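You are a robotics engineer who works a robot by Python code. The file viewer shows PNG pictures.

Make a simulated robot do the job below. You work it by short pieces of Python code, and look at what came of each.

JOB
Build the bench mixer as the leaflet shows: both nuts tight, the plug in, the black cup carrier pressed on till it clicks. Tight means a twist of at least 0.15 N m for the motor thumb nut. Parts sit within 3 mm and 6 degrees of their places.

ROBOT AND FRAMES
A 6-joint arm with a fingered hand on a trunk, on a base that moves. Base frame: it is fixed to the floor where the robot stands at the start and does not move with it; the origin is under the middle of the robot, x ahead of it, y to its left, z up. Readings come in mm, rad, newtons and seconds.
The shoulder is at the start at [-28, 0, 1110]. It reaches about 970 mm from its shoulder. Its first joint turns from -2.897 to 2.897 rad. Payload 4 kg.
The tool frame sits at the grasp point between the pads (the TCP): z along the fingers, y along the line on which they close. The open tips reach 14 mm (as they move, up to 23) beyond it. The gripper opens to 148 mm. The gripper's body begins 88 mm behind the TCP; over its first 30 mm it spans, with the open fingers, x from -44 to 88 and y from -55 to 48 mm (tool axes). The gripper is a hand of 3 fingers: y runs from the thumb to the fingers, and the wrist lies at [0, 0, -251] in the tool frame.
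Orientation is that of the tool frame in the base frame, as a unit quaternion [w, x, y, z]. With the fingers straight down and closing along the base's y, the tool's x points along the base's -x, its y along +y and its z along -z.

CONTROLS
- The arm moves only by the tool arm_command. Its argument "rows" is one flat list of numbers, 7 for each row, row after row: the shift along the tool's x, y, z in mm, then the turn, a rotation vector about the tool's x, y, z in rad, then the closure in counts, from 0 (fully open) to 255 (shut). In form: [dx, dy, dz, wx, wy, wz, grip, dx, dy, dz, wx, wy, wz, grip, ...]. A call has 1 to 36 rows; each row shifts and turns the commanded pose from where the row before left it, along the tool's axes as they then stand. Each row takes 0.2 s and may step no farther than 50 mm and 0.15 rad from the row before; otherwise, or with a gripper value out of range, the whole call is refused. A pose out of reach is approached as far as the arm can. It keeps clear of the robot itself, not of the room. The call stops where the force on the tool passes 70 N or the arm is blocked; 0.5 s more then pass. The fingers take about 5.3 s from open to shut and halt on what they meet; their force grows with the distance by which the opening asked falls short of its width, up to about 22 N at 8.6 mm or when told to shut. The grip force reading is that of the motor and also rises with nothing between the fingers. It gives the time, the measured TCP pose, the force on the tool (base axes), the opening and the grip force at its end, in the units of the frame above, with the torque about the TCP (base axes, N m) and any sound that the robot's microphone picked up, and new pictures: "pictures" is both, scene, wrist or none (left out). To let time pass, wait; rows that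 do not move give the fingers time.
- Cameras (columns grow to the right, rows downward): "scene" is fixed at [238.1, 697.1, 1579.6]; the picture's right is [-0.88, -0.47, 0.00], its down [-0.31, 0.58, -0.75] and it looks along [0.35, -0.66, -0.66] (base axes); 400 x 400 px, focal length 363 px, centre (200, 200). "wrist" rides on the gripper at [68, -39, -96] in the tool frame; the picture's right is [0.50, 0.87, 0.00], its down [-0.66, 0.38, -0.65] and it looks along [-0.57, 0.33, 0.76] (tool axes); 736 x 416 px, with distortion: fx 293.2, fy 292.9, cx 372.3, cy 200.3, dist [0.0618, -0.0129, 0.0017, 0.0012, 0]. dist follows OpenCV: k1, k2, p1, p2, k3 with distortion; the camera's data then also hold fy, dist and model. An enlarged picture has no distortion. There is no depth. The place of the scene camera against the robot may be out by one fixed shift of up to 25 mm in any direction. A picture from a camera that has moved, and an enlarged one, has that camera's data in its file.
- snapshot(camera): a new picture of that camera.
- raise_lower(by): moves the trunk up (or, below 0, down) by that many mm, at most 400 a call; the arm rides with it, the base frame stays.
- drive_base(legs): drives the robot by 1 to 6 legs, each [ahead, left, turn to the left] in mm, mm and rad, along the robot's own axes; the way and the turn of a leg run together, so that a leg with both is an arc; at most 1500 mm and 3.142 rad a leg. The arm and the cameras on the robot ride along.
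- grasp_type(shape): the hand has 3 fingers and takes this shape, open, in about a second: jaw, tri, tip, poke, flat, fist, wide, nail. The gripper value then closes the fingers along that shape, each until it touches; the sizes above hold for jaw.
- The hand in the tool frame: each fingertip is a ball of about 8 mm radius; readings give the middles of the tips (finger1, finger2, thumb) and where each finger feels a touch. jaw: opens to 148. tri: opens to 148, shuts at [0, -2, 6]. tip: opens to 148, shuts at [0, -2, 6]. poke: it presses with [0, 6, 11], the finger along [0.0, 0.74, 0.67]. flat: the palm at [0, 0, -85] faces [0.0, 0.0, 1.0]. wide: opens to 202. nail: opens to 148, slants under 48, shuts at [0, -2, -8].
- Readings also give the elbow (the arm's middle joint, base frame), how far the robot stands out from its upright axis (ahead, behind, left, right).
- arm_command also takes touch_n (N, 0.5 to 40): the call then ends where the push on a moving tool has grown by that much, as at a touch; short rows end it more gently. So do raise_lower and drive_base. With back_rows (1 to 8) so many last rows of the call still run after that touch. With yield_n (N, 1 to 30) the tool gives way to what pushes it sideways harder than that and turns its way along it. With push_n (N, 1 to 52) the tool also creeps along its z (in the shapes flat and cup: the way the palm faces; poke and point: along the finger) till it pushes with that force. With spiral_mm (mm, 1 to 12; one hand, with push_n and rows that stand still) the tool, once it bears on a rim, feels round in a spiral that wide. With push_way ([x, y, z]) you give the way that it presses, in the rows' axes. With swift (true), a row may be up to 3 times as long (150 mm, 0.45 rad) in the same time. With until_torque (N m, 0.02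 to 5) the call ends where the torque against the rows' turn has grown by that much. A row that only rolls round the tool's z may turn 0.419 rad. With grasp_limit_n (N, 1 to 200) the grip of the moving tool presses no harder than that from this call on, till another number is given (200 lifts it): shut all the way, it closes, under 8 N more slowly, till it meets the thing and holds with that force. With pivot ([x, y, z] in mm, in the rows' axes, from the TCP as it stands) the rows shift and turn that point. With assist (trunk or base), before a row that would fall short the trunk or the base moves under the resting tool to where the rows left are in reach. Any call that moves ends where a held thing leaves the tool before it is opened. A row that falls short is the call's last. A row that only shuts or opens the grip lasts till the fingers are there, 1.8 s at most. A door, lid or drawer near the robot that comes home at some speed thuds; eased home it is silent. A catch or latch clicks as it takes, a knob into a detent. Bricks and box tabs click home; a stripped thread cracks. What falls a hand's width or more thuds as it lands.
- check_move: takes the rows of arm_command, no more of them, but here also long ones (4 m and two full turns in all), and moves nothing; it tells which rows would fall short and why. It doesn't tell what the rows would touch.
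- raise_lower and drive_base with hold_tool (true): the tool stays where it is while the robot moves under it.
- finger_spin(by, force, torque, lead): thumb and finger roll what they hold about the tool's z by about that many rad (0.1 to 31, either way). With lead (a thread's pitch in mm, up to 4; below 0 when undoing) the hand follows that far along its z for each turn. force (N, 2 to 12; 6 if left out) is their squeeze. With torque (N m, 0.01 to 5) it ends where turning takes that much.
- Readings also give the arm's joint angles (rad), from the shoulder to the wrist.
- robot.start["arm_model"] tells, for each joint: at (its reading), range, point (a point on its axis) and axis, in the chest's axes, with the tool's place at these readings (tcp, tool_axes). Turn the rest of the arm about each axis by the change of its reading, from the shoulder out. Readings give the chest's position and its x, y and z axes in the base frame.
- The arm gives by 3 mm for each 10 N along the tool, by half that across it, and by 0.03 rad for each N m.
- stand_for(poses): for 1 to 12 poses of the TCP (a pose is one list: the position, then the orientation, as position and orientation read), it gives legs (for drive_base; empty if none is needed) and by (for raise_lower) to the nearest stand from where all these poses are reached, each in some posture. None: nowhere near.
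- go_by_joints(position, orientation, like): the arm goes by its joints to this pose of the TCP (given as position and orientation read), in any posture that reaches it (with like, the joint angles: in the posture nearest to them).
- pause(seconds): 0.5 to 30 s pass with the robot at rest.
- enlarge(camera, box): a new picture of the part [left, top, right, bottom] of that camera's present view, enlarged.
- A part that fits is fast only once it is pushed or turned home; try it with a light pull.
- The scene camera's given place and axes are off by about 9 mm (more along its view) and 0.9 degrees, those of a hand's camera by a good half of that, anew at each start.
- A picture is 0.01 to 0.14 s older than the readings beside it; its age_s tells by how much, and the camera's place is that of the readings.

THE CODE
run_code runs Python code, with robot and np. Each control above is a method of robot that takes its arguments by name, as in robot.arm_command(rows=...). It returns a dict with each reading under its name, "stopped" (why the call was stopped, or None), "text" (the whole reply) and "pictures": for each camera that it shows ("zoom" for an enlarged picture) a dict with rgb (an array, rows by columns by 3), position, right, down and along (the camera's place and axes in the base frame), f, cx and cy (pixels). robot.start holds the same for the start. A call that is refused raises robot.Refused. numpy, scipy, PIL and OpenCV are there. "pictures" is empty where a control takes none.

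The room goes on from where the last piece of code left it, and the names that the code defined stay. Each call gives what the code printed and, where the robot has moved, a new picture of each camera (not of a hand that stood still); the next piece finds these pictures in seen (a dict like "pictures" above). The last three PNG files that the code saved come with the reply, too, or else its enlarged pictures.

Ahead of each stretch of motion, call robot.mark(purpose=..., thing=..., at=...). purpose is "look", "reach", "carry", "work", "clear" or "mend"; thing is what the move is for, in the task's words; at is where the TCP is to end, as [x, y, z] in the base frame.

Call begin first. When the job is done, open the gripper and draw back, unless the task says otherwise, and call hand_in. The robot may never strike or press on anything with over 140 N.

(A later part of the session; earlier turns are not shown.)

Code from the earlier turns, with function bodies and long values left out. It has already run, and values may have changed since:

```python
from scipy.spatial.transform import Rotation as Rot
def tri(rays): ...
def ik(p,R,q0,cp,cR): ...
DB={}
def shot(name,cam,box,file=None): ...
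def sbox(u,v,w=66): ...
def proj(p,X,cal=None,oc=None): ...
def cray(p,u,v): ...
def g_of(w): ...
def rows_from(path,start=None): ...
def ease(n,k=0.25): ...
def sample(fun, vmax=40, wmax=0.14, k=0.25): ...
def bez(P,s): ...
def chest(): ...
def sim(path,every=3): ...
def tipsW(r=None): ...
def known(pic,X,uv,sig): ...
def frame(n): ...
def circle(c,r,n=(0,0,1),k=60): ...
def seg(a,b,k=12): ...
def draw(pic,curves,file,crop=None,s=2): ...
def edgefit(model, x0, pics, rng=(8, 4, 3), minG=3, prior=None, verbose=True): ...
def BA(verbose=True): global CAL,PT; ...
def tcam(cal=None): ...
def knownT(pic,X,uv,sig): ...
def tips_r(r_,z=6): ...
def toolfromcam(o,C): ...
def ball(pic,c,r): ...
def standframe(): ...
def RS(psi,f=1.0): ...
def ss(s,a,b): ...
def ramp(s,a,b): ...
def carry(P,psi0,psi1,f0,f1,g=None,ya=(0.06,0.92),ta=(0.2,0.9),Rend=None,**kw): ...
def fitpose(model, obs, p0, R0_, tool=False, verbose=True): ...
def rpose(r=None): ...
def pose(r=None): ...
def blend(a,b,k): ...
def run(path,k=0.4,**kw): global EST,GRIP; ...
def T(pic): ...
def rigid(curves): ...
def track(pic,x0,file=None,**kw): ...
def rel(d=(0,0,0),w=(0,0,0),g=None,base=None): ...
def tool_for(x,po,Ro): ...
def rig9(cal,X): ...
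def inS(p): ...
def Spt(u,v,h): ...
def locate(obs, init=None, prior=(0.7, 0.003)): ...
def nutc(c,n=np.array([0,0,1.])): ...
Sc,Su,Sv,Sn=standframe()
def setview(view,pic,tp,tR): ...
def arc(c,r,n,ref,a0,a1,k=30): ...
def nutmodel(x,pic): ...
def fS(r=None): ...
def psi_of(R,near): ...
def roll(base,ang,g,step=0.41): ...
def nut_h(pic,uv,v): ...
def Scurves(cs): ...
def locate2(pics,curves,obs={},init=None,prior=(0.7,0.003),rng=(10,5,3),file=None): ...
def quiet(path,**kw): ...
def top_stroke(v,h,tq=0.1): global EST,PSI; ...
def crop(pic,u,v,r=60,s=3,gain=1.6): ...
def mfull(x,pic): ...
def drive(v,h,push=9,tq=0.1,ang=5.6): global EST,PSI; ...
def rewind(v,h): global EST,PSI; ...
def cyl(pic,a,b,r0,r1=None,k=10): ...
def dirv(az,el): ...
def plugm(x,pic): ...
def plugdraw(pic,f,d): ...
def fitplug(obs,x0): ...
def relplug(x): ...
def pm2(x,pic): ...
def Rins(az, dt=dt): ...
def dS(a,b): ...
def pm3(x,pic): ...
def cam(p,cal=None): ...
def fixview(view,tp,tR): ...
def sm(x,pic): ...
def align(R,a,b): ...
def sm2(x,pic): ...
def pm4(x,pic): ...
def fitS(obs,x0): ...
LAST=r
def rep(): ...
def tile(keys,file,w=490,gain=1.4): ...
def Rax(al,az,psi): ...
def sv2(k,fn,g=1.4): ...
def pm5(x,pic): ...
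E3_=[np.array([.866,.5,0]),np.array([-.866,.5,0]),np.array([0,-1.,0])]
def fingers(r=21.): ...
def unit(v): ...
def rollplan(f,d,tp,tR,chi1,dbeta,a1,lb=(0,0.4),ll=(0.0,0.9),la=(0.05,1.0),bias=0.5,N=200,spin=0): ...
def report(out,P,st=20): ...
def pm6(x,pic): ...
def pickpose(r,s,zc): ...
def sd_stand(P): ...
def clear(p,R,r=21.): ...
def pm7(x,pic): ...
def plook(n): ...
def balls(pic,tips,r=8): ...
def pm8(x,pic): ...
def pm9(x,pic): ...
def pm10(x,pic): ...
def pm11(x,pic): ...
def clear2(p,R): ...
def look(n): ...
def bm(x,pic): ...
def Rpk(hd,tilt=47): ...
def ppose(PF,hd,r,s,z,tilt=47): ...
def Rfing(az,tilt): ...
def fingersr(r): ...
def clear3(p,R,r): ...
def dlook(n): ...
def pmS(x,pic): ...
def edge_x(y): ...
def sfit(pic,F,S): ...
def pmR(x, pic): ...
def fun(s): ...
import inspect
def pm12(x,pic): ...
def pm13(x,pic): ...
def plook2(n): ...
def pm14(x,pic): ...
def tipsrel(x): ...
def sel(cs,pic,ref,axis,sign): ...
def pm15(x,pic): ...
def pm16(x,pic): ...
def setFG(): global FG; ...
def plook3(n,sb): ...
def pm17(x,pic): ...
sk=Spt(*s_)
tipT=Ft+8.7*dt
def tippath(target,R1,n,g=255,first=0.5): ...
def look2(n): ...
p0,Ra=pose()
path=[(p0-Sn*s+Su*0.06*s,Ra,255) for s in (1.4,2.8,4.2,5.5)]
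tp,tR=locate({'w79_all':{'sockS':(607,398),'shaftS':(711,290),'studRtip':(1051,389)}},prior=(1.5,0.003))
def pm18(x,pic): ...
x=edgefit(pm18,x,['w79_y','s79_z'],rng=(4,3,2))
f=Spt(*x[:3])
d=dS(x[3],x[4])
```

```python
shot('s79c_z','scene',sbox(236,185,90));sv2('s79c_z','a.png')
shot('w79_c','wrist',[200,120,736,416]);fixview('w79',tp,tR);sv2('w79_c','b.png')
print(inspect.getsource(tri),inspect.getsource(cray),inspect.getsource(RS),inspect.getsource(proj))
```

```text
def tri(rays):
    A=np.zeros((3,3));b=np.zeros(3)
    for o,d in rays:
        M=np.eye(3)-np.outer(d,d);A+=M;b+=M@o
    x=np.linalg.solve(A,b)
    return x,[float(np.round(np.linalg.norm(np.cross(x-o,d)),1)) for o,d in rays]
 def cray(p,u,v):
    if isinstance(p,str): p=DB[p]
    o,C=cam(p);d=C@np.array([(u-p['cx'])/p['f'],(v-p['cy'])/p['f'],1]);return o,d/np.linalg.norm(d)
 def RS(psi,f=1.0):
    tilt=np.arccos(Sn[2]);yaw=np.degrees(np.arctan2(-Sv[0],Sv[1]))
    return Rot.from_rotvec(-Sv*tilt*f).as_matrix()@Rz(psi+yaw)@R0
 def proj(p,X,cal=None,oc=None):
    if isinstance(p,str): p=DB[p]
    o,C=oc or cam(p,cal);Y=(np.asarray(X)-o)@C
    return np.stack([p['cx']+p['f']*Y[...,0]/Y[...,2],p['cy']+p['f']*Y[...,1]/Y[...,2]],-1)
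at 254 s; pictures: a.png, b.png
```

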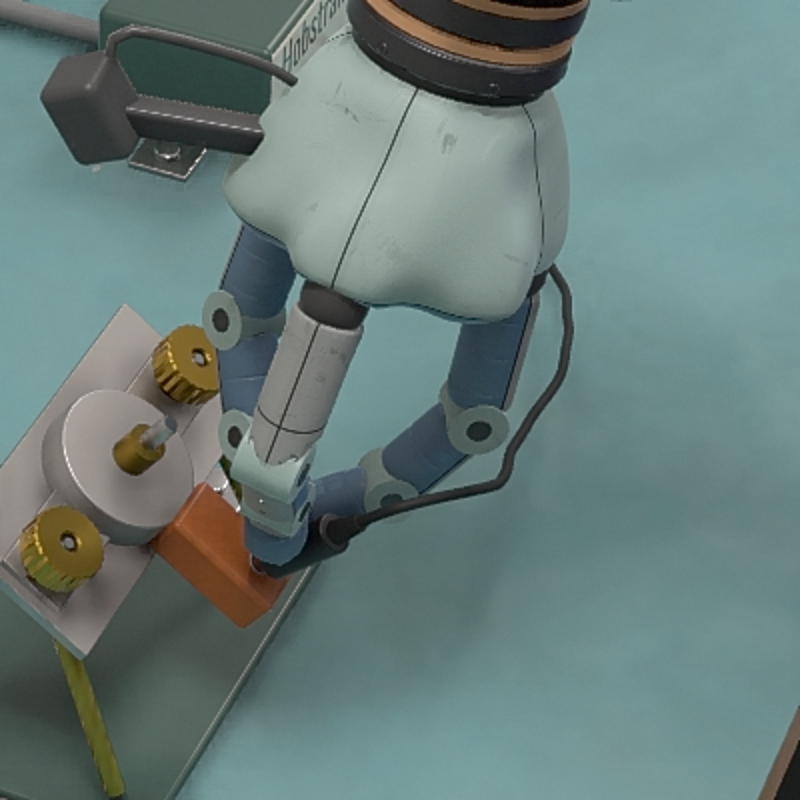

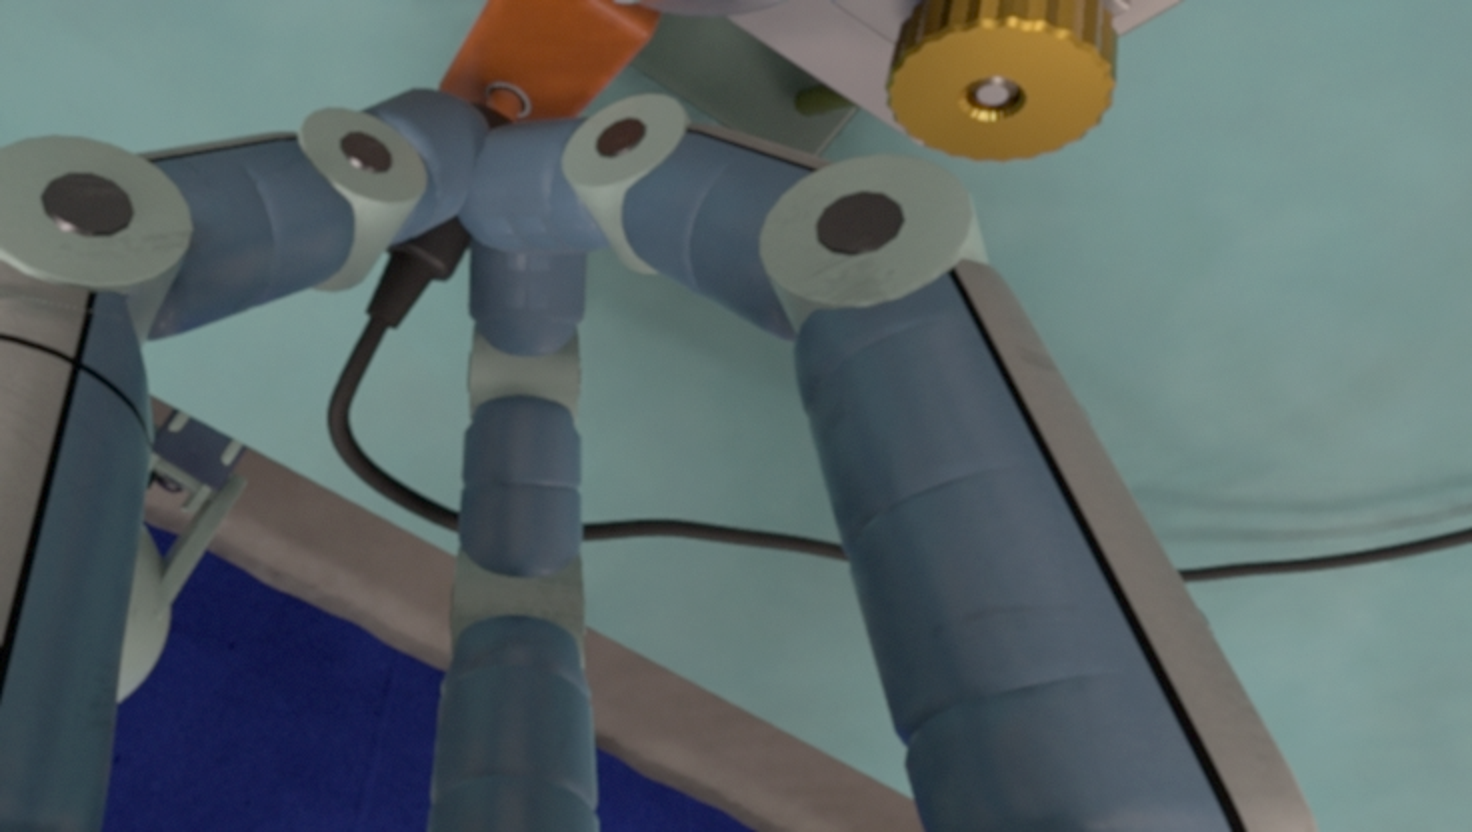

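```python
def dens(P,n=30): 
    P=np.array(P,float);return np.vstack([np.linspace(a,b,n,endpoint=False) for a,b in zip(P,P[1:])])/2
Wp=[(383,322),(360,358),(341,398),(340,430),(360,466),(405,500),(455,521),(585,531),(660,527),(750,540),(840,552)]
Sp=dens([(358,523),(385,511),(415,503),(455,494),(495,485),(505,476),(511,450),(530,420),(553,388),(565,355),(568,310),(555,270)])
CORD=[]
for u,v in Wp:
    res=[tri([cray('w79_c',u/2,v/2),cray('s79c_z',*s)]) for s in Sp]
    e=np.array([np.linalg.norm(np.cross(r[0]-cray('w79_c',u/2,v/2)[0],cray('w79_c',u/2,v/2)[1])) for r in res])
    i=e.argmin();CORD.append(res[i][0]);print((u,v),(Sp[i]*2).round(0),res[i][0].round(0),inS(res[i][0]).round(1),e[i].round(2))
CORD=np.array(CORD)
print([np.degrees(np.arctan2((tR@e)@Sv,(tR@e)@Su)).round(0) for e in E3_])
Rz0=align(tR,np.array([0,0,1.]),-Sn)
print([np.degrees(np.arctan2((Rz0@e)@Sv,(Rz0@e)@Su)).round(0) for e in E3_])
for psi in range(-180,180,5):
    a=Rot.from_matrix(RS(psi).T@Rz0).magnitude()
    if a<0.06: print(psi,a)
```

```text
(383, 322) [360. 522.] [498.  51. 946.] [58.3  1.1 56.4] 0.05
(360, 358) [374. 516.] [493.  52. 951.] [59.2  1.6 62.6] 0.02
(341, 398) [391. 509.] [489.  51. 955.] [60.7  1.1 68.6] 0.03
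(340, 430) [408. 505.] [485.  49. 956.] [63.3 -1.2 72.1] 0.03
(360, 466) [431. 499.] [480.  43. 955.] [67.5 -6.7 74.3] 0.06
(405, 500) [458. 493.] [475.  33. 952.] [ 73.5 -16.2  74.3] 0.07
(455, 521) [482. 488.] [472.  23. 947.] [ 79.4 -26.6  72.4] 0.04
(585, 531) [507. 469.] [473.  -2. 934.] [ 86.6 -51.7  61.7] 0.03
(660, 527) [510. 454.] [477. -17. 927.] [ 87.8 -66.2  53.8] 0.03
(750, 540) [524. 430.] [480. -37. 920.] [ 90.1 -86.9  46.5] 0.03
(840, 552) [540. 406.] [483. -61. 910.] [  93.7 -110.5   37.7] 0.04
[np.float64(-145.0), np.float64(-30.0), np.float64(97.0)]
[np.float64(-146.0), np.float64(-26.0), np.float64(94.0)]
175 0.019208032121225578
at 254 s; pictures: none, as the robot has not moved
```

```python
mo,mC=tcam()
def toolof(pic):
    o,C=DB[pic]['oc'];R=C@mC.T;return o-R@mo,R
for k in ['w76_y','w77_y','w78_y','w79_y']: print(k,toolof(k)[0].round(2),inS(toolof(k)[0]).round(2))
pc=tp+np.array([0.3,0.5,-2.3])   # where the tool goes when the load is off
print('free',inS(pc))
def segd(P,a,b):
    t=np.clip((P-a)@(b-a)/((b-a)@(b-a)),0,1);return np.linalg.norm(P-a-t[:,None]*(b-a),axis=1)
def cyld(P,f,d,L=25.8,r=6):
    s=-(P-f)@d;rad=np.linalg.norm(P-f+s[:,None]*d,axis=1)
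    return np.hypot(np.maximum(rad-r,0),np.maximum(np.maximum(-s,s-L),0))
fu=Spt(50.3,0.8,20.8)
Rup=Rot.from_rotvec(np.cross(d,-Sn)).as_matrix()
CD=np.vstack([np.linspace(a,b,6) for a,b in zip(CORD,CORD[1:])])
wgt=np.clip(1.3-np.arange(len(CD))/len(CD)*1.1,0,1)[:,None]
CU=CD+wgt*((CD-f)@Rup.T+fu-CD)
def chk(p,R,r):
    Fs=[np.vstack([np.linspace(p+R@x,p+R@y,8) for x,y in zip(F,F[1:])]) for F in fingersr(r)]
    a=[round(float(cyld(F,f,d).min()-8.5),1) for F in Fs];b=[round(float(cyld(F,fu,-Sn).min()-8.5),1) for F in Fs]
    c=[round(float(min(np.linalg.norm(F[:,None]-C[None],axis=2).min() for F in Fs)-10.8),1) for C in (CD,CU)]
    return a,b,c,min(clear3(p,R,r)[0])
R1=RS(112);c0=inS(pc+tR@[0,0,5.5]);c1=np.array([50.4,0.8,40.2]);print(c0)
yaw=Rot.from_matrix(R1@Rz0.T).as_rotvec();tl=Rot.from_matrix(Rz0@tR.T).as_rotvec()
def fun(s):
    R=Rot.from_rotvec(yaw*ss(s,0.05,1)).as_matrix()@Rot.from_rotvec(tl*ss(s,0.1,1)).as_matrix()@tR
    c=c0+(np.array([52.6,1,40.2])-c0)*ss(s,0,0.4)+(c1-[52.6,1,40.2])*ss(s,0.8,1)
    return Spt(*c)-R@[0,0,5.5],R,g_of(26)
path=[(pc,tR,g_of(26))]+sample(fun,vmax=5,wmax=0.14)
for p,R,g in path: print(inS(p+R@[0,0,5.5]).round(1),chk(p,R,21.2))
sim(path,1)
print(robot.check_move(rows=rows_from(path,start=(pc,tR)))['text'])
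```

```text
w76_y [512.72  46.56 950.5 ] [43.69 -4.18 51.1 ]
w77_y [515.99  47.3  946.15] [43.54 -3.55 45.65]
w78_y [518.61  47.22 943.87] [42.75 -3.71 42.27]
w79_y [520.74  46.81 940.2 ] [43.17 -4.19 38.06]
free [44.252 -3.695 36.004]
[46.566 -2.455 31.171]
[46.6 -2.5 31.2] ([10.1, 2.1, 5.4], [8.9, 4.9, 4.0], [-0.9, -7.0], -3.5)
[47.4 -2.  32.4] ([9.1, 2.1, 5.5], [7.9, 5.1, 4.2], [-2.3, -7.5], -2.7)
[49.  -1.1 34.8] ([7.6, 1.9, 6.1], [6.2, 5.8, 4.8], [-6.7, -7.8], -0.5)
[51.2  0.2 38.2] ([6.1, 2.1, 7.0], [4.2, 7.2, 5.7], [-6.5, -0.3], 3.5)
[52.4  0.9 40. ] ([5.5, 2.7, 7.6], [3.5, 8.4, 5.9], [0.6, 7.2], 6.6)
[52.6  1.  40.2] ([5.9, 2.8, 7.9], [4.0, 8.7, 5.8], [5.9, 13.1], 8.3)
[52.6  1.  40.2] ([6.3, 3.0, 8.2], [4.6, 8.8, 5.6], [9.4, 14.5], 10.0)
[52.6  1.  40.2] ([6.6, 3.2, 8.4], [5.2, 8.9, 5.4], [10.0, 14.6], 11.5)
[52.6  1.  40.2] ([6.8, 3.5, 8.6], [5.7, 8.9, 5.2], [10.7, 14.8], 13.0)
[52.6  1.  40.2] ([6.9, 3.8, 8.7], [6.2, 8.9, 5.0], [11.5, 14.9], 14.3)
[52.6  1.  40.2] ([6.8, 4.1, 8.8], [6.6, 8.8, 4.8], [12.2, 13.1], 14.6)
[51.6  0.9 40.2] ([6.8, 3.5, 9.7], [6.7, 7.8, 5.6], [12.3, 10.2], 14.3)
[50.4  0.8 40.2] ([6.9, 2.7, 10.8], [6.7, 6.8, 6.6], [12.0, 9.5], 14.1)
0 [521.  47. 938.] [0.38 0.38 0.   1.92 0.53 0.7  0.76] 0.0 0.65 0.01
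1 [520.  48. 938.] [0.38 0.38 0.   1.92 0.53 0.7  0.76] 0.0 0.64 0.01
2 [517.  48. 939.] [0.39 0.37 0.   1.94 0.57 0.7  0.75] 0.0 0.62 0.04
3 [513.  50. 941.] [0.42 0.35 0.   2.   0.7  0.66 0.71] 0.0 0.57 0.12
4 [510.  50. 941.] [0.44 0.33 0.   2.06 0.85 0.62 0.67] 0.0 0.5 0.15
5 [510.  50. 941.] [0.45 0.31 0.   2.12 1.01 0.58 0.62] 0.0 0.45 0.16
6 [509.  50. 941.] [0.45 0.3  0.   2.18 1.18 0.53 0.57] 0.0 0.39 0.17
7 [509.  50. 941.] [0.45 0.28 0.   2.23 1.37 0.49 0.51] 0.0 0.34 0.18
8 [509.  51. 941.] [0.43 0.27 0.   2.28 1.56 0.45 0.45] 0.0 0.29 0.19
9 [509.  51. 941.] [0.41 0.25 0.   2.32 1.77 0.41 0.39] 0.0 0.25 0.2
10 [509.  51. 941.] [0.38 0.24 0.   2.35 1.98 0.36 0.33] 0.0 0.22 0.21
11 [509.  51. 942.] [0.35 0.23 0.   2.36 2.12 0.33 0.29] 0.0 0.2 0.14
12 [510.  51. 942.] [0.34 0.23 0.   2.36 2.18 0.31 0.28] 0.0 0.2 0.07
every row is in reach
fingertips at the last pose, as now bent (base frame): [[512.0, 49.0, 942.0], [505.0, 54.0, 933.0], [520.0, 55.0, 944.0]]
at 254 s; pictures: scene, wrist
```

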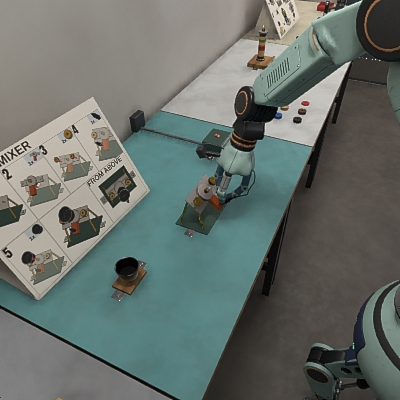

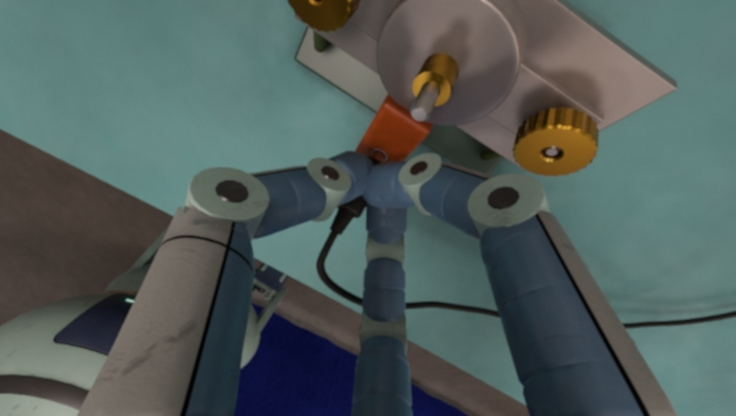

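```python
P=Spt(52.6,1,40.2)
lift=Sn*3.6+np.array([0,0,1.2])
pA=pc+lift
e0=tR.T@(P-pA);e1=np.array([0,0,5.5]);print(e0)
def fun(s):
    R=Rot.from_rotvec(yaw*(1-(1-s)**1.25)).as_matrix()@Rot.from_rotvec(tl*ss(s,0.2,1)).as_matrix()@tR
    e=e0+(e1-e0)*ss(s,0.08,0.6)
    return P+(Spt(*c1)-P)*ss(s,0.75,1)-R@e,R,g_of(26)
path=[(pc+lift*k,tR,g_of(26)) for k in(0.25,0.6,1.0)]+sample(fun,vmax=5,wmax=0.14)
for i,(p,R,g) in enumerate(path): print(inS(p+R@[0,0,5.5]).round(1),chk(p,R,min(21.2,13+2.8*i)))
sim(path,3)
print(robot.check_move(rows=rows_from(path,start=(pc,tR)))['text'])
```

```text
[-8.054 -3.486  5.198]
[46.4 -2.5 32.3] ([3.5, -4.5, -1.6], [1.8, -2.8, -3.7], [0.9, -5.0], 0.1)
[46.1 -2.5 33.9] ([6.2, -2.6, 1.1], [4.4, -0.4, -1.0], [0.2, -6.1], 0.4)
[45.9 -2.5 35.7] ([8.9, -0.7, 3.8], [7.1, 2.0, 1.7], [-0.8, -6.4], 1.2)
[46.  -2.7 35.7] ([11.0, 1.2, 6.1], [9.5, 4.4, 4.1], [-2.8, -8.3], 0.8)
[46.4 -3.3 35.8] ([11.0, 1.0, 6.3], [9.6, 4.6, 3.9], [-5.7, -8.4], 1.7)
[47.5 -3.5 36.2] ([10.3, 0.7, 6.5], [9.0, 5.0, 3.8], [-9.6, -4.2], 3.3)
[49.2 -2.8 37.3] ([9.0, 0.7, 6.8], [7.7, 5.8, 3.8], [-4.4, 2.2], 4.9)
[50.8 -1.6 38.6] ([7.7, 1.1, 7.3], [6.5, 6.8, 4.2], [2.5, 9.6], 6.7)
[52.  -0.2 39.6] ([6.7, 2.0, 8.0], [5.5, 7.9, 4.7], [8.4, 13.7], 8.6)
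[52.5  0.8 40.1] ([6.2, 2.9, 8.5], [5.2, 8.7, 5.1], [9.5, 14.1], 10.4)
[52.6  1.  40.2] ([6.5, 3.4, 8.7], [5.7, 8.8, 5.1], [10.4, 14.5], 12.3)
[52.6  1.  40.2] ([6.8, 3.8, 8.7], [6.2, 8.9, 5.0], [11.4, 14.8], 14.1)
[51.9  0.9 40.2] ([6.9, 3.5, 9.3], [6.6, 8.2, 5.4], [11.9, 13.5], 14.5)
[50.8  0.8 40.2] ([7.0, 2.9, 10.4], [6.7, 7.1, 6.3], [11.9, 10.9], 14.2)
[50.4  0.8 40.2] ([6.9, 2.7, 10.8], [6.7, 6.8, 6.6], [12.0, 9.5], 14.1)
0 [521.  47. 939.] [0.38 0.38 0.   1.92 0.52 0.71 0.76] 0.0 0.65 0.0
3 [519.  47. 942.] [0.39 0.37 0.   1.92 0.55 0.72 0.76] 0.0 0.64 0.03
6 [515.  46. 941.] [0.47 0.39 0.   1.98 0.82 0.75 0.76] 0.0 0.59 0.11
9 [509.  50. 941.] [0.48 0.31 0.   2.19 1.29 0.57 0.62] 0.0 0.37 0.18
12 [509.  51. 941.] [0.37 0.24 0.   2.35 1.99 0.35 0.32] 0.0 0.22 0.26
14 [510.  51. 942.] [0.34 0.23 0.   2.36 2.18 0.31 0.28] 0.0 0.2 0.04
every row is in reach
fingertips at the last pose, as now bent (base frame): [[512.0, 49.0, 941.0], [505.0, 54.0, 933.0], [520.0, 55.0, 944.0]]
at 254 s; pictures: scene, wrist
```

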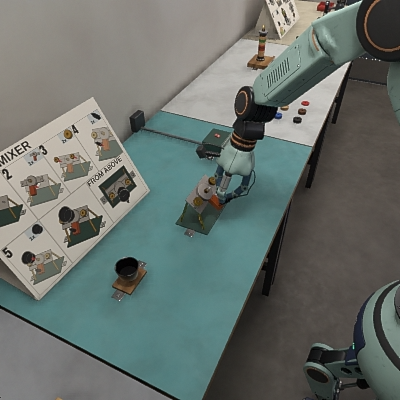

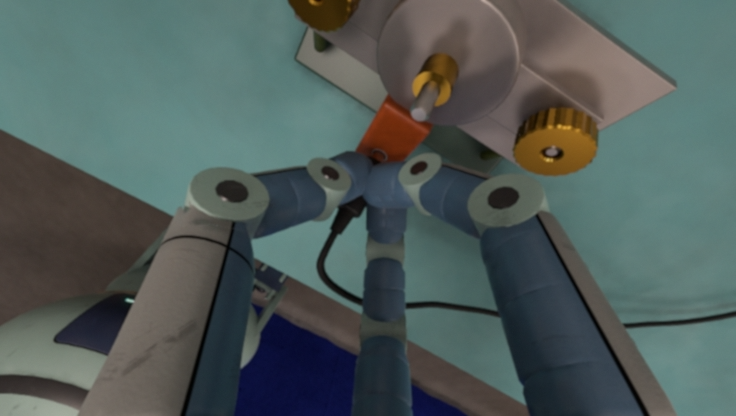

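```python
R1=RS(-125)
print([np.degrees(np.arctan2((R1@e)@Sv,(R1@e)@Su)).round(0) for e in E3_])
yaw=Rot.from_matrix(R1@Rz0.T).as_rotvec()
P=Spt(53.2,0.7,40.2)
e0=tR.T@(P-pA)
def fun(s):
    R=Rot.from_rotvec(yaw*(1-(1-s)**1.25)).as_matrix()@Rot.from_rotvec(tl*ss(s,0.15,1)).as_matrix()@tR
    e=e0+(e1-e0)*ss(s,0.0,0.55)
    return P+(Spt(*c1)-P)*ss(s,0.7,1)-R@e,R,g_of(26)
path=[(pc+lift*k,tR,g_of(26)) for k in(0.25,0.6,1.0)]+sample(fun,vmax=5,wmax=0.14)
for i,(p,R,g) in enumerate(path): print(inS(p+R@[0,0,5.5]).round(1),chk(p,R,min(21.2,13+2.8*i)))
sim(path,1)
print(robot.check_move(rows=rows_from(path,start=(pc,tR)))['text'])
for F in fingersr(21.2): print([inS(pA+tR@x).round(0).tolist() for x in F])
```

```text
[np.float64(155.0), np.float64(-85.0), np.float64(35.0)]
[46.4 -2.5 32.3] ([3.5, -4.5, -1.6], [1.8, -2.8, -3.7], [0.9, -5.0], 0.1)
[46.1 -2.5 33.9] ([6.2, -2.6, 1.1], [4.4, -0.4, -1.0], [0.2, -6.1], 0.4)
[45.9 -2.5 35.7] ([8.9, -0.7, 3.8], [7.1, 2.0, 1.7], [-0.8, -6.4], 1.2)
[45.8 -2.1 35.8] ([10.9, 1.5, 6.0], [9.3, 4.3, 4.3], [-0.1, -6.1], 0.1)
[46.3 -1.2 36.2] ([10.2, 1.8, 5.7], [8.4, 4.4, 4.6], [1.9, -4.0], 0.1)
[47.9 -0.1 37.3] ([8.6, 2.5, 5.3], [6.6, 5.0, 5.3], [3.9, -1.7], 1.3)
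[50.   0.6 38.6] ([7.3, 3.5, 5.0], [4.7, 6.1, 6.2], [4.5, -1.4], 0.6)
[51.9  0.8 39.7] ([6.4, 4.7, 4.9], [3.4, 7.2, 7.2], [4.8, -1.4], 1.6)
[53.1  0.7 40.2] ([6.2, 5.7, 4.9], [2.8, 8.0, 8.1], [5.4, -1.0], 4.5)
[53.2  0.7 40.2] ([6.8, 6.2, 4.8], [3.2, 8.0, 8.4], [6.8, 0.7], 8.1)
[53.2  0.7 40.2] ([7.5, 6.6, 4.7], [3.6, 7.8, 8.7], [8.8, 2.9], 11.2)
[52.2  0.7 40.2] ([8.9, 6.7, 4.0], [4.8, 7.2, 8.1], [12.3, 6.1], 12.9)
[50.9  0.8 40.2] ([10.3, 6.9, 3.0], [6.2, 6.8, 7.1], [12.1, 9.8], 13.9)
[50.4  0.8 40.2] ([10.7, 7.1, 2.6], [6.6, 6.7, 6.8], [11.8, 11.8], 14.1)
0 [521.  47. 939.] [0.38 0.38 0.   1.92 0.52 0.71 0.76] 0.0 0.65 0.0
1 [520.  47. 940.] [0.38 0.38 0.   1.92 0.52 0.71 0.76] 0.0 0.64 0.0
2 [519.  47. 942.] [0.38 0.37 0.   1.92 0.52 0.71 0.76] 0.0 0.64 0.0
3 [519.  48. 942.] [0.37 0.37 0.   1.92 0.49 0.7  0.76] 0.0 0.64 0.03
4 [518.  49. 942.] [0.34 0.36 0.   1.93 0.42 0.68 0.76] 0.0 0.64 0.07
5 [516.  50. 942.] [0.31 0.34 0.   1.95 0.32 0.64 0.75] 0.0 0.62 0.1
6 [514.  51. 942.] [0.28 0.31 0.   2.   0.26 0.55 0.71] 0.0 0.56 0.09
7 [511.  52. 942.] [0.26 0.28 0.   2.08 0.25 0.43 0.63] 0.0 0.49 0.12
8 [510.  52. 941.] [0.26 0.25 0.   2.15 0.32 0.3  0.47] 0.0 0.41 0.17
9 [509.  52. 941.] [0.27 0.23 0.   2.23 0.63 0.18 0.06] 0.0 0.34 0.41
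10 [509.  52. 941.] [ 0.29  0.22  0.    2.29  1.5   0.14 -0.93] 0.0 0.28 0.98
11 [509.  51. 941.] [ 0.31  0.22  0.    2.34  2.06  0.23 -1.61] 0.0 0.23 0.69
12 [510.  51. 942.] [ 0.33  0.22  0.    2.36  2.17  0.29 -1.81] 0.0 0.21 0.2
13 [510.  51. 942.] [ 0.34  0.23  0.    2.36  2.18  0.31 -1.87] 0.0 0.2 0.06
every row is in reach
fingertips at the last pose, as now bent (base frame): [[512.0, 53.0, 942.0], [516.0, 42.0, 941.0], [506.0, 57.0, 934.0]]
[[31.0, -13.0, 25.0], [12.0, -25.0, 32.0], [-10.0, -38.0, 52.0], [-22.0, -44.0, 99.0]]
[[64.0, -12.0, 41.0], [71.0, -24.0, 60.0], [69.0, -37.0, 90.0], [40.0, -42.0, 129.0]]
[[44.0, 18.0, 39.0], [35.0, 31.0, 57.0], [21.0, 37.0, 86.0], [2.0, 15.0, 126.0]]
at 254 s; pictures: scene, wrist
```

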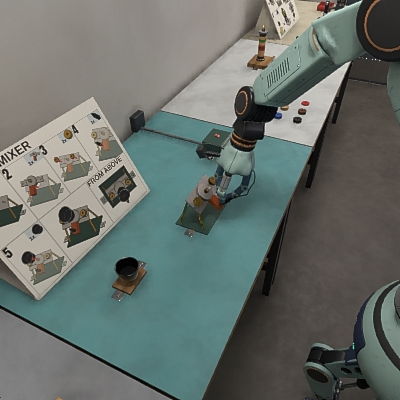

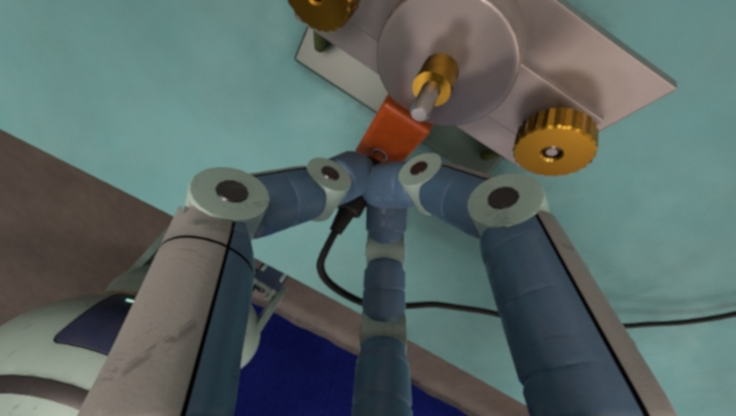

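```python
roll=Rot.from_matrix(Rz0.T@R1).as_rotvec()
def mk(a,t0,t1,e_1):
    def fun(s):
        R=Rot.from_rotvec(tl*ss(s,t0,t1)).as_matrix()@tR@Rot.from_rotvec(roll*(1-(1-s)**a)).as_matrix()
        e=e0+(e1-e0)*ss(s,0.0,e_1)
        return P+(Spt(*c1)-P)*ss(s,0.7,1)-R@e,R,g_of(26)
    return [(pc+lift*k,tR,g_of(26)) for k in(0.25,0.6,1.0)]+sample(fun,vmax=5,wmax=0.13)
path=mk(1.6,0.08,1,0.5)
for i,(p,R,g) in enumerate(path): print(inS(p+R@[0,0,5.5]).round(1),chk(p,R,min(21.2,13+2.8*i)))
sim(path,1)
print(robot.check_move(rows=rows_from(path,start=(pc,tR)))['text'])
```

```text
[46.4 -2.5 32.3] ([3.5, -4.5, -1.6], [1.8, -2.8, -3.7], [0.9, -5.0], 0.1)
[46.1 -2.5 33.9] ([6.2, -2.6, 1.1], [4.4, -0.4, -1.0], [0.2, -6.1], 0.4)
[45.9 -2.5 35.7] ([8.9, -0.7, 3.8], [7.1, 2.0, 1.7], [-0.8, -6.4], 1.2)
[45.8 -2.1 35.8] ([10.9, 1.5, 6.0], [9.3, 4.3, 4.3], [-0.2, -5.9], 0.1)
[45.9 -1.4 36.1] ([10.5, 1.8, 5.9], [8.8, 4.4, 4.5], [1.9, -4.5], -0.1)
[46.9 -0.2 36.9] ([9.6, 2.3, 5.5], [7.6, 4.8, 4.8], [3.6, -2.4], 1.0)
[48.5  0.6 38. ] ([8.6, 3.2, 4.8], [6.2, 5.6, 5.2], [4.8, -0.8], 2.1)
[50.4  0.9 39.1] ([7.6, 4.3, 4.2], [4.8, 6.7, 5.9], [5.6, -0.3], 1.2)
[52.2  0.9 39.9] ([6.8, 5.5, 4.0], [3.6, 7.7, 6.9], [6.2, 0.6], 3.2)
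[53.2  0.7 40.2] ([6.6, 6.3, 4.0], [3.1, 8.2, 7.7], [7.6, 2.1], 6.2)
[53.2  0.7 40.2] ([7.2, 6.5, 4.1], [3.4, 8.0, 8.2], [9.7, 4.1], 9.6)
[53.2  0.7 40.2] ([7.6, 6.7, 4.3], [3.7, 7.7, 8.6], [11.4, 5.8], 11.8)
[52.7  0.7 40.2] ([8.4, 6.8, 4.1], [4.4, 7.3, 8.5], [12.0, 7.8], 13.1)
[51.3  0.8 40.2] ([9.8, 7.0, 3.2], [5.8, 6.9, 7.5], [12.0, 10.2], 13.8)
[50.4  0.8 40.2] ([10.7, 7.1, 2.6], [6.6, 6.7, 6.8], [11.8, 11.8], 14.1)
0 [521.  47. 939.] [0.38 0.38 0.   1.92 0.52 0.71 0.76] 0.0 0.65 0.0
1 [520.  47. 940.] [0.38 0.38 0.   1.92 0.52 0.71 0.76] 0.0 0.64 0.0
2 [519.  47. 942.] [0.38 0.37 0.   1.92 0.52 0.71 0.76] 0.0 0.64 0.0
3 [519.  48. 942.] [0.38 0.37 0.   1.92 0.52 0.71 0.72] 0.0 0.64 0.04
4 [519.  48. 942.] [0.38 0.37 0.   1.93 0.52 0.71 0.65] 0.0 0.64 0.08
5 [517.  49. 942.] [0.38 0.36 0.   1.94 0.53 0.7  0.52] 0.0 0.63 0.12
6 [515.  50. 942.] [0.38 0.35 0.   1.97 0.56 0.66 0.38] 0.0 0.59 0.14
7 [513.  51. 942.] [0.38 0.32 0.   2.02 0.61 0.6  0.22] 0.0 0.55 0.16
8 [511.  51. 942.] [0.38 0.3  0.   2.07 0.69 0.53 0.04] 0.0 0.49 0.18
9 [509.  51. 941.] [ 0.37  0.28  0.    2.13  0.81  0.44 -0.18] 0.0 0.43 0.22
10 [509.  51. 941.] [ 0.37  0.26  0.    2.19  1.02  0.36 -0.47] 0.0 0.37 0.29
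11 [509.  51. 941.] [ 0.36  0.24  0.    2.26  1.35  0.3  -0.88] 0.0 0.31 0.41
12 [509.  51. 941.] [ 0.35  0.23  0.    2.32  1.79  0.28 -1.4 ] 0.0 0.25 0.52
13 [510.  51. 942.] [ 0.34  0.23  0.    2.35  2.08  0.3  -1.74] 0.0 0.21 0.33
14 [510.  51. 942.] [ 0.34  0.23  0.    2.36  2.18  0.31 -1.87] 0.0 0.2 0.13
every row is in reach
fingertips at the last pose, as now bent (base frame): [[512.0, 53.0, 942.0], [516.0, 42.0, 941.0], [506.0, 57.0, 934.0]]
at 254 s; pictures: scene, wrist
```

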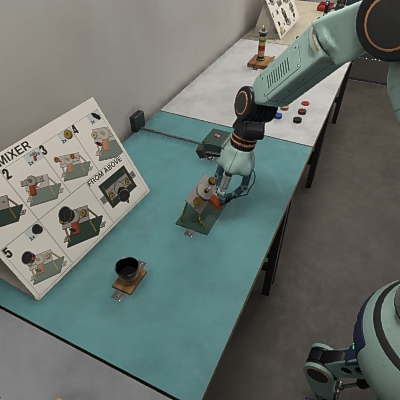

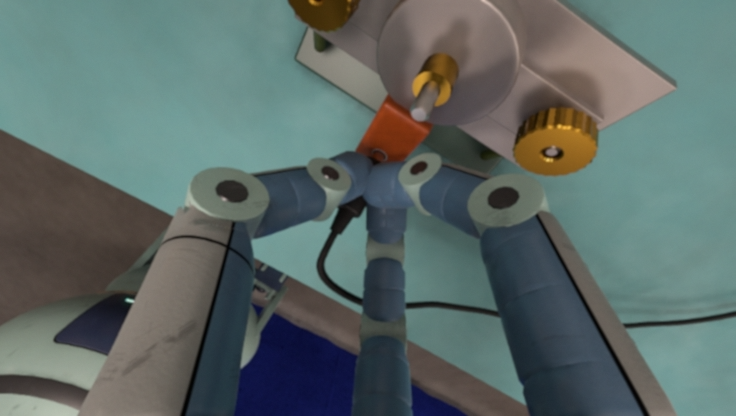

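```python
def jsample(fun,vmax=40,wmax=0.14,qmax=0.28,k=0.2,N=121):
    S_=np.linspace(0,1,N);Ps=[fun(s) for s in S_];q=np.array(LAST['joint angles']);cp,cR=chest();Q=[]
    for p,R,g in Ps: q,e,m=ik(p,R,q,cp,cR);Q.append(q)
    c=np.r_[0,np.cumsum([max(np.linalg.norm(b[0]-a[0])/vmax,Rot.from_matrix(a[1].T@b[1]).magnitude()/wmax,np.abs(qa-qb).max()/qmax,1e-9) for a,b,qa,qb in zip(Ps,Ps[1:],Q,Q[1:])])]
    n=max(1,int(np.ceil(c[-1])))
    while np.max(np.diff(np.r_[0,ease(n,k)]))*c[-1]>1.0: n+=1
    return [fun(float(np.interp(e*c[-1],c,S_))) for e in ease(n,k)]
lift=Sn*4.6+np.array([0,0,1.4]);pA=pc+lift
P=Spt(53.2,0.5,40.8);e0=tR.T@(P-pA);c1=np.array([50.6,0.8,40.4])
def fun(s):
    R=Rot.from_rotvec(tl*ss(s,0.05,1)).as_matrix()@tR@Rot.from_rotvec(roll*(1-(1-s)**1.6)).as_matrix()
    e=e0+(e1-e0)*ss(s,0.0,0.5)
    return P+(Spt(*c1)-P)*ss(s,0.75,1)-R@e,R,g_of(26)
path=[(pc+lift*k,tR,g_of(26)) for k in(0.2,0.5,0.85)]+jsample(fun,vmax=5,wmax=0.135,qmax=0.3)
for i,(p,R,g) in enumerate(path): print(inS(p+R@[0,0,5.5]).round(1),chk(p,R,min(21.2,13+2.8*i)))
path+=[(path[-1][0],path[-1][1],255)]*2
robot.mark(purpose='mend',thing='plug',at=[float(v) for v in path[-1][0]])
EST=(pc,tR)
run(path,grasp_limit_n=6);print(fS())
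look2(80)
```

```text
[46.4 -2.5 32.3] ([3.5, -4.5, -1.6], [1.8, -2.8, -3.7], [0.9, -5.0], 0.1)
[46.2 -2.5 34. ] ([6.2, -2.6, 1.1], [4.4, -0.4, -1.0], [0.1, -6.2], 0.6)
[45.9 -2.5 36. ] ([9.0, -0.7, 3.8], [7.1, 2.0, 1.7], [-0.8, -6.6], 1.5)
[45.7 -2.1 37. ] ([11.1, 1.4, 6.2], [9.3, 4.3, 4.4], [-0.3, -6.1], 1.2)
[46.  -1.1 37.3] ([10.6, 1.8, 5.9], [8.7, 4.4, 4.6], [2.2, -4.3], 1.2)
[47.3 -0.  38.3] ([9.7, 2.6, 5.2], [7.3, 5.0, 4.9], [3.6, -2.4], 2.7)
[49.3  0.6 39.4] ([8.5, 3.7, 4.4], [5.7, 6.1, 5.4], [4.6, -1.1], 2.0)
[51.4  0.8 40.3] ([7.5, 5.0, 3.9], [4.2, 7.3, 6.3], [5.3, -0.5], 2.9)
[52.9  0.6 40.7] ([6.8, 6.2, 3.9], [3.2, 8.2, 7.3], [6.5, 0.9], 5.9)
[53.2  0.5 40.8] ([7.1, 6.6, 3.9], [3.3, 8.2, 8.0], [8.6, 3.0], 9.2)
[53.2  0.5 40.8] ([7.5, 6.8, 4.0], [3.5, 8.0, 8.3], [10.3, 4.6], 11.8)
[53.2  0.5 40.8] ([7.8, 6.9, 4.1], [3.7, 7.9, 8.6], [11.1, 5.7], 12.7)
[53.2  0.5 40.8] ([7.9, 7.0, 4.2], [3.8, 7.7, 8.7], [11.6, 6.7], 13.4)
[52.7  0.6 40.7] ([8.5, 7.0, 4.0], [4.3, 7.4, 8.5], [11.9, 8.0], 14.0)
[51.5  0.7 40.5] ([9.7, 7.0, 3.3], [5.5, 7.0, 7.6], [11.8, 10.0], 14.2)
[50.6  0.8 40.4] ([10.5, 7.1, 2.7], [6.4, 6.7, 6.9], [11.7, 11.5], 14.3)
time_s: 258.9
position: [508.7, 51.4, 941.7]
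orientation: [0.137, 0.839, 0.451, 0.272]
wrist_force: [-0.5, -0.8, 0.8]
mean force: [-0.14, 0.22, 0.06]
torque: [0.01, 0.0, 0.01]
gripper_width: 3.7
grasp_force: 4.5
fingertips: [[10.8, 5.5, 5.9], [-11.3, 7.8, 7.0], [0.7, -10.0, 7.1]]
touch: [[4.7, 4.0, 6.3], [-6.6, 5.5, 5.9], [-1.0, -3.6, 6.5]]
joint angles: [0.339, 0.227, 0.0, 2.363, 2.18, 0.305, -1.866]
joints allow a turn about the tool's z of: [4.887, -1.047]
stopped: None
err [-1.3 -0.1 -0.5] [-0.   2.6 -5.7]
(array([0.1, 0.2, 0.1]), array([-0.014, -0.   ,  0.002]))
{'sockS': (602.0, 393.0), 'shaftS': (902.0, 422.0), 'studRtip': (845.0, 551.0)}
at 259 s; pictures: scene, wrist, c.png, a.png, b.png
```

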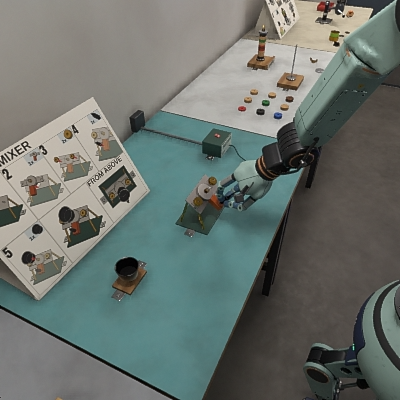

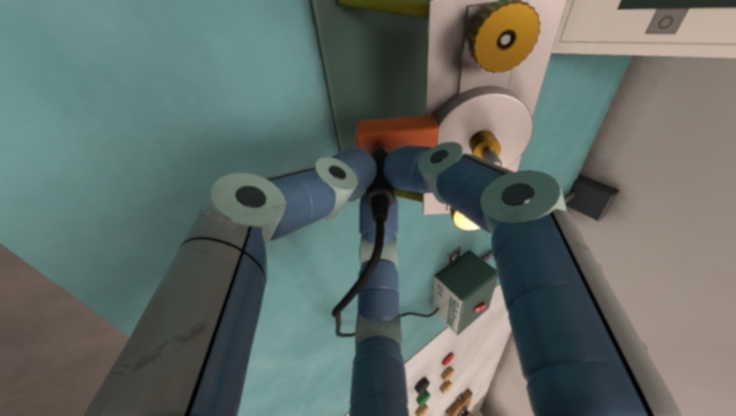

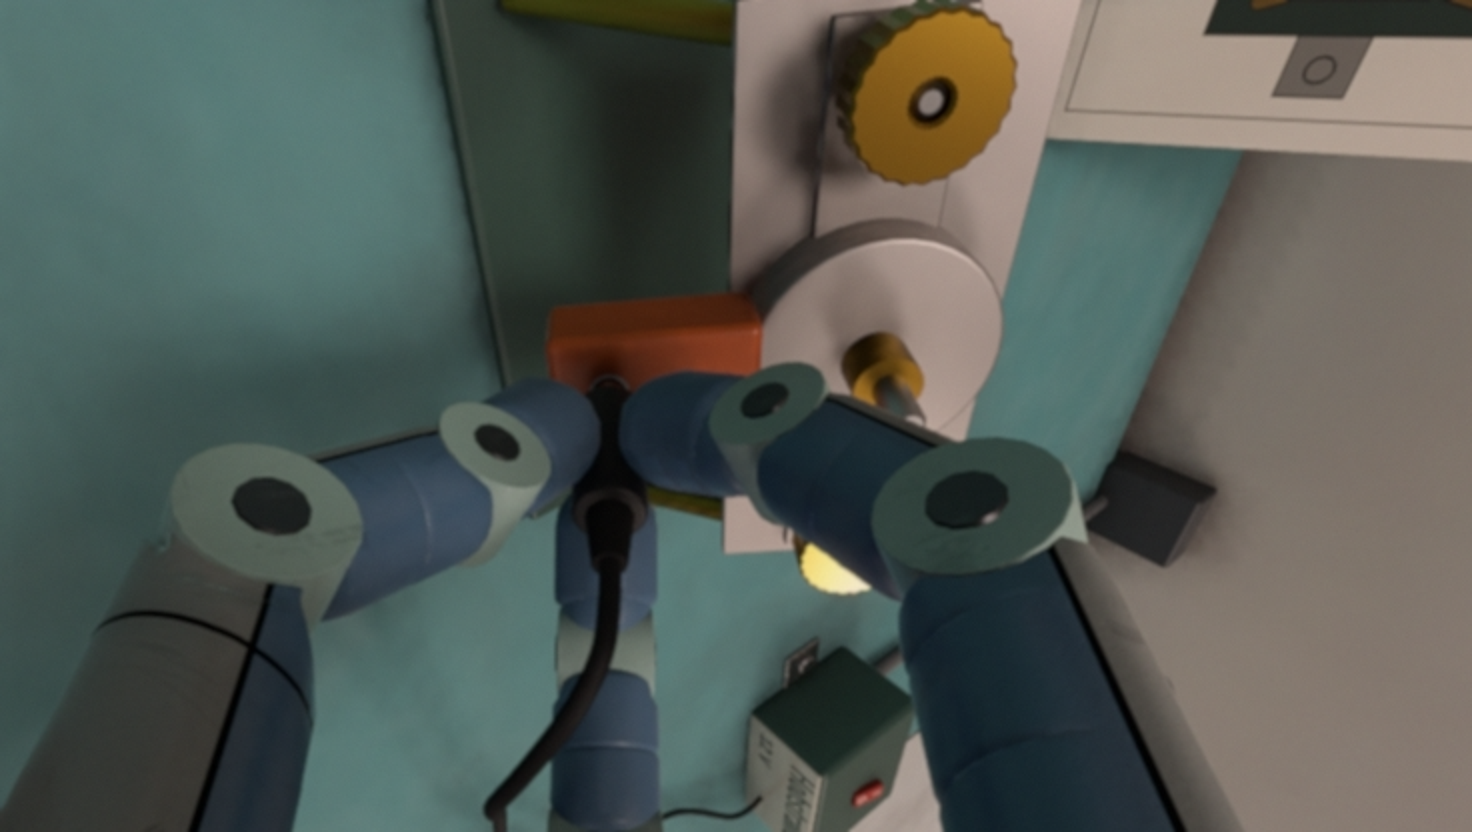

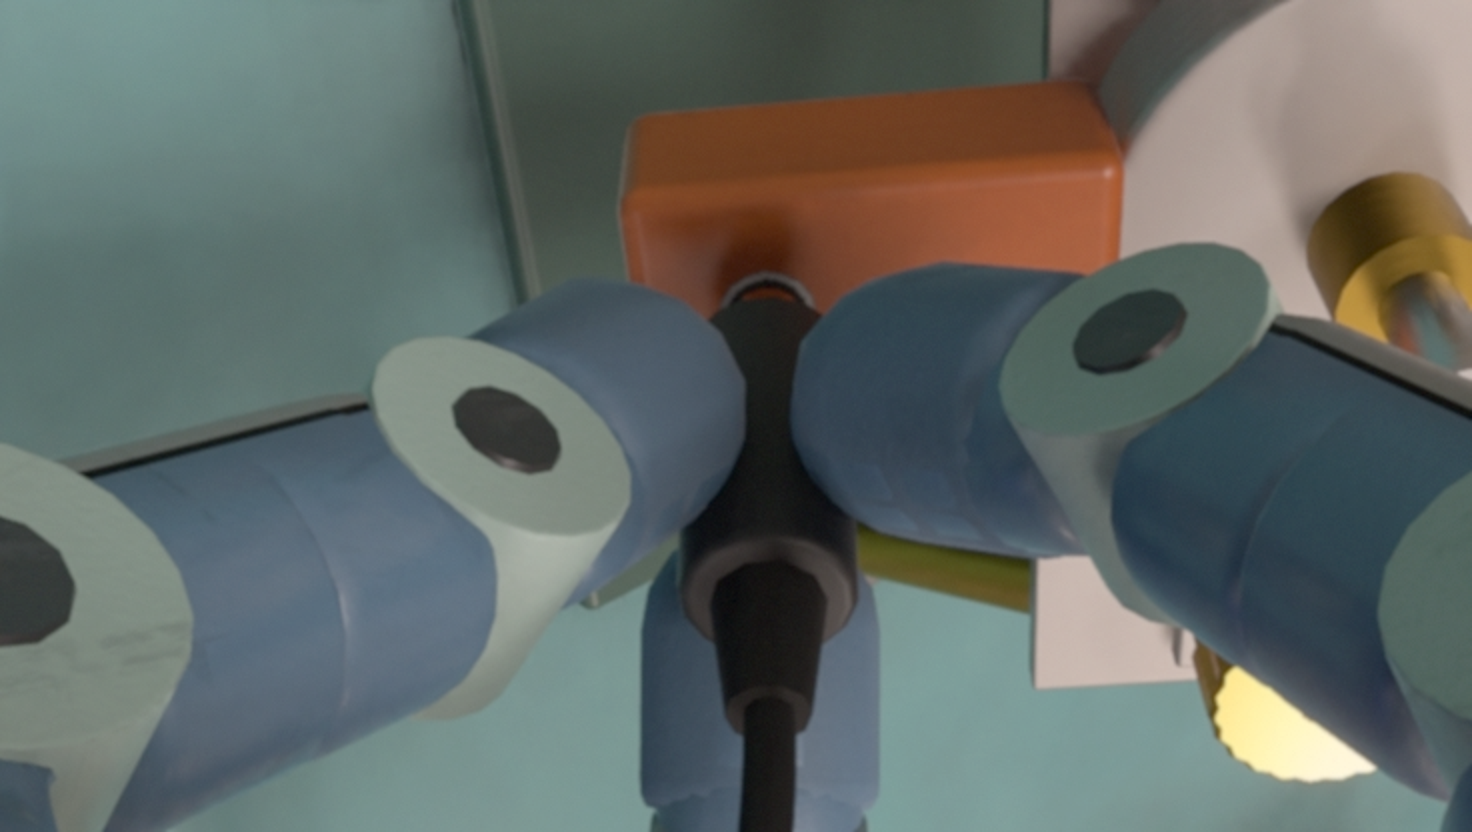

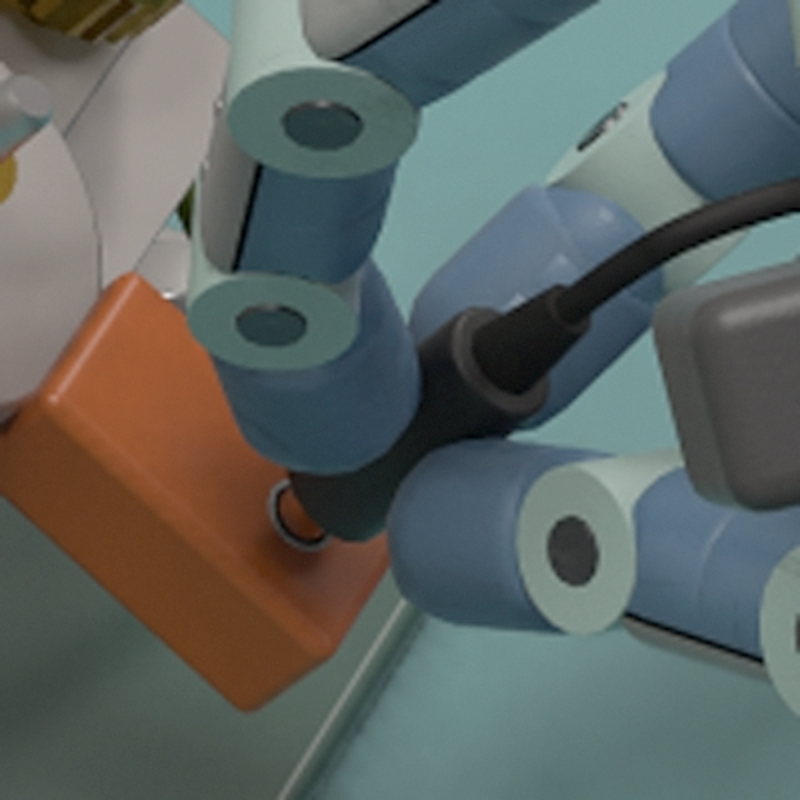

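```python
tp,tR=locate({'w80_all':{'studLtip':(931,101)},'w80_y':{'sockS':(769,310)}},prior=(1.5,0.003))
fixview('w80',tp,tR);EST=(tp,tR)
x=fitS({'w80_y':{'R':(769,597),'S':(768,713)},'s80_z':{'F':(339,486),'R':(501,362),'S':(568,310)}},np.r_[50.5,0.5,22.4,0,0])
print(x)
def pm19(x,pic):
    f=Spt(*x[:3]);d=dS(x[3],x[4]);ref=cam(DB[pic])[0]-f
    if DB[pic]['cam']=='scene': return sel(cyl(pic,f-18*d,f-24*d,5.9,k=10),pic,f-18*d,1,-1)+cyl(pic,f-31*d,f-35.5*d,3.5,2.8,k=8)+[arc(f,5.8,d,ref,-50,50,18),arc(f-25.6*d,5.8,d,ref,-80,80,14)]
    return cyl(pic,f-22*d,f-25*d,5.9,k=8)+cyl(pic,f-31*d,f-35.5*d,3.5,2.8,k=10)+[arc(f,5.9,d,ref,-35,35,14),arc(f-36.5*d,2.7,d,ref,-60,60,8)]
x=edgefit(pm19,x,['w80_y','s80_z'],rng=(4,3,2))
f=Spt(*x[:3]);d=dS(x[3],x[4])
print(inS(f+8.7*d),inS(tp),[inS(tp+tR@np.array(t)).round(1) for t in LAST['fingertips']])
draw('w80_y',plugdraw('w80_y',f,d)+[circle(sk,3.2,Sn),(np.array([sk,sk+50*Sn]),(255,0,0))],'a.png',crop=(400,120,1100,832))
draw('s80_z',plugdraw('s80_z',f,d)+[circle(sk,3.2,Sn),(np.array([sk,sk+50*Sn]),(255,0,0))],'b.png')
```

```text
loc [-1.23 -0.07 -0.73] [-0.6  0.3  0.4] [-0.3 -0.3  0.1  0.3 -0.8 -0.  -0.5 -0.2  0.1  0.1]
[-0.7  0.4  0.4 -1.8 -0.6  0.3  1.  -1.2  0.8 -0.8]
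[50.948 -2.13  19.706 -0.016  0.081]
fit [50.623 -1.115 20.228 -0.026  0.105] n 113 med 0.59 inl 0.79
[50.4   -0.203 11.579] [52.57   0.765 46.14 ] [array([41.9,  6.4, 40.2]), array([ 52.7, -13. ,  39.2]), array([60.4,  7.1, 39. ])]
at 259 s; pictures: a.png, b.png
```

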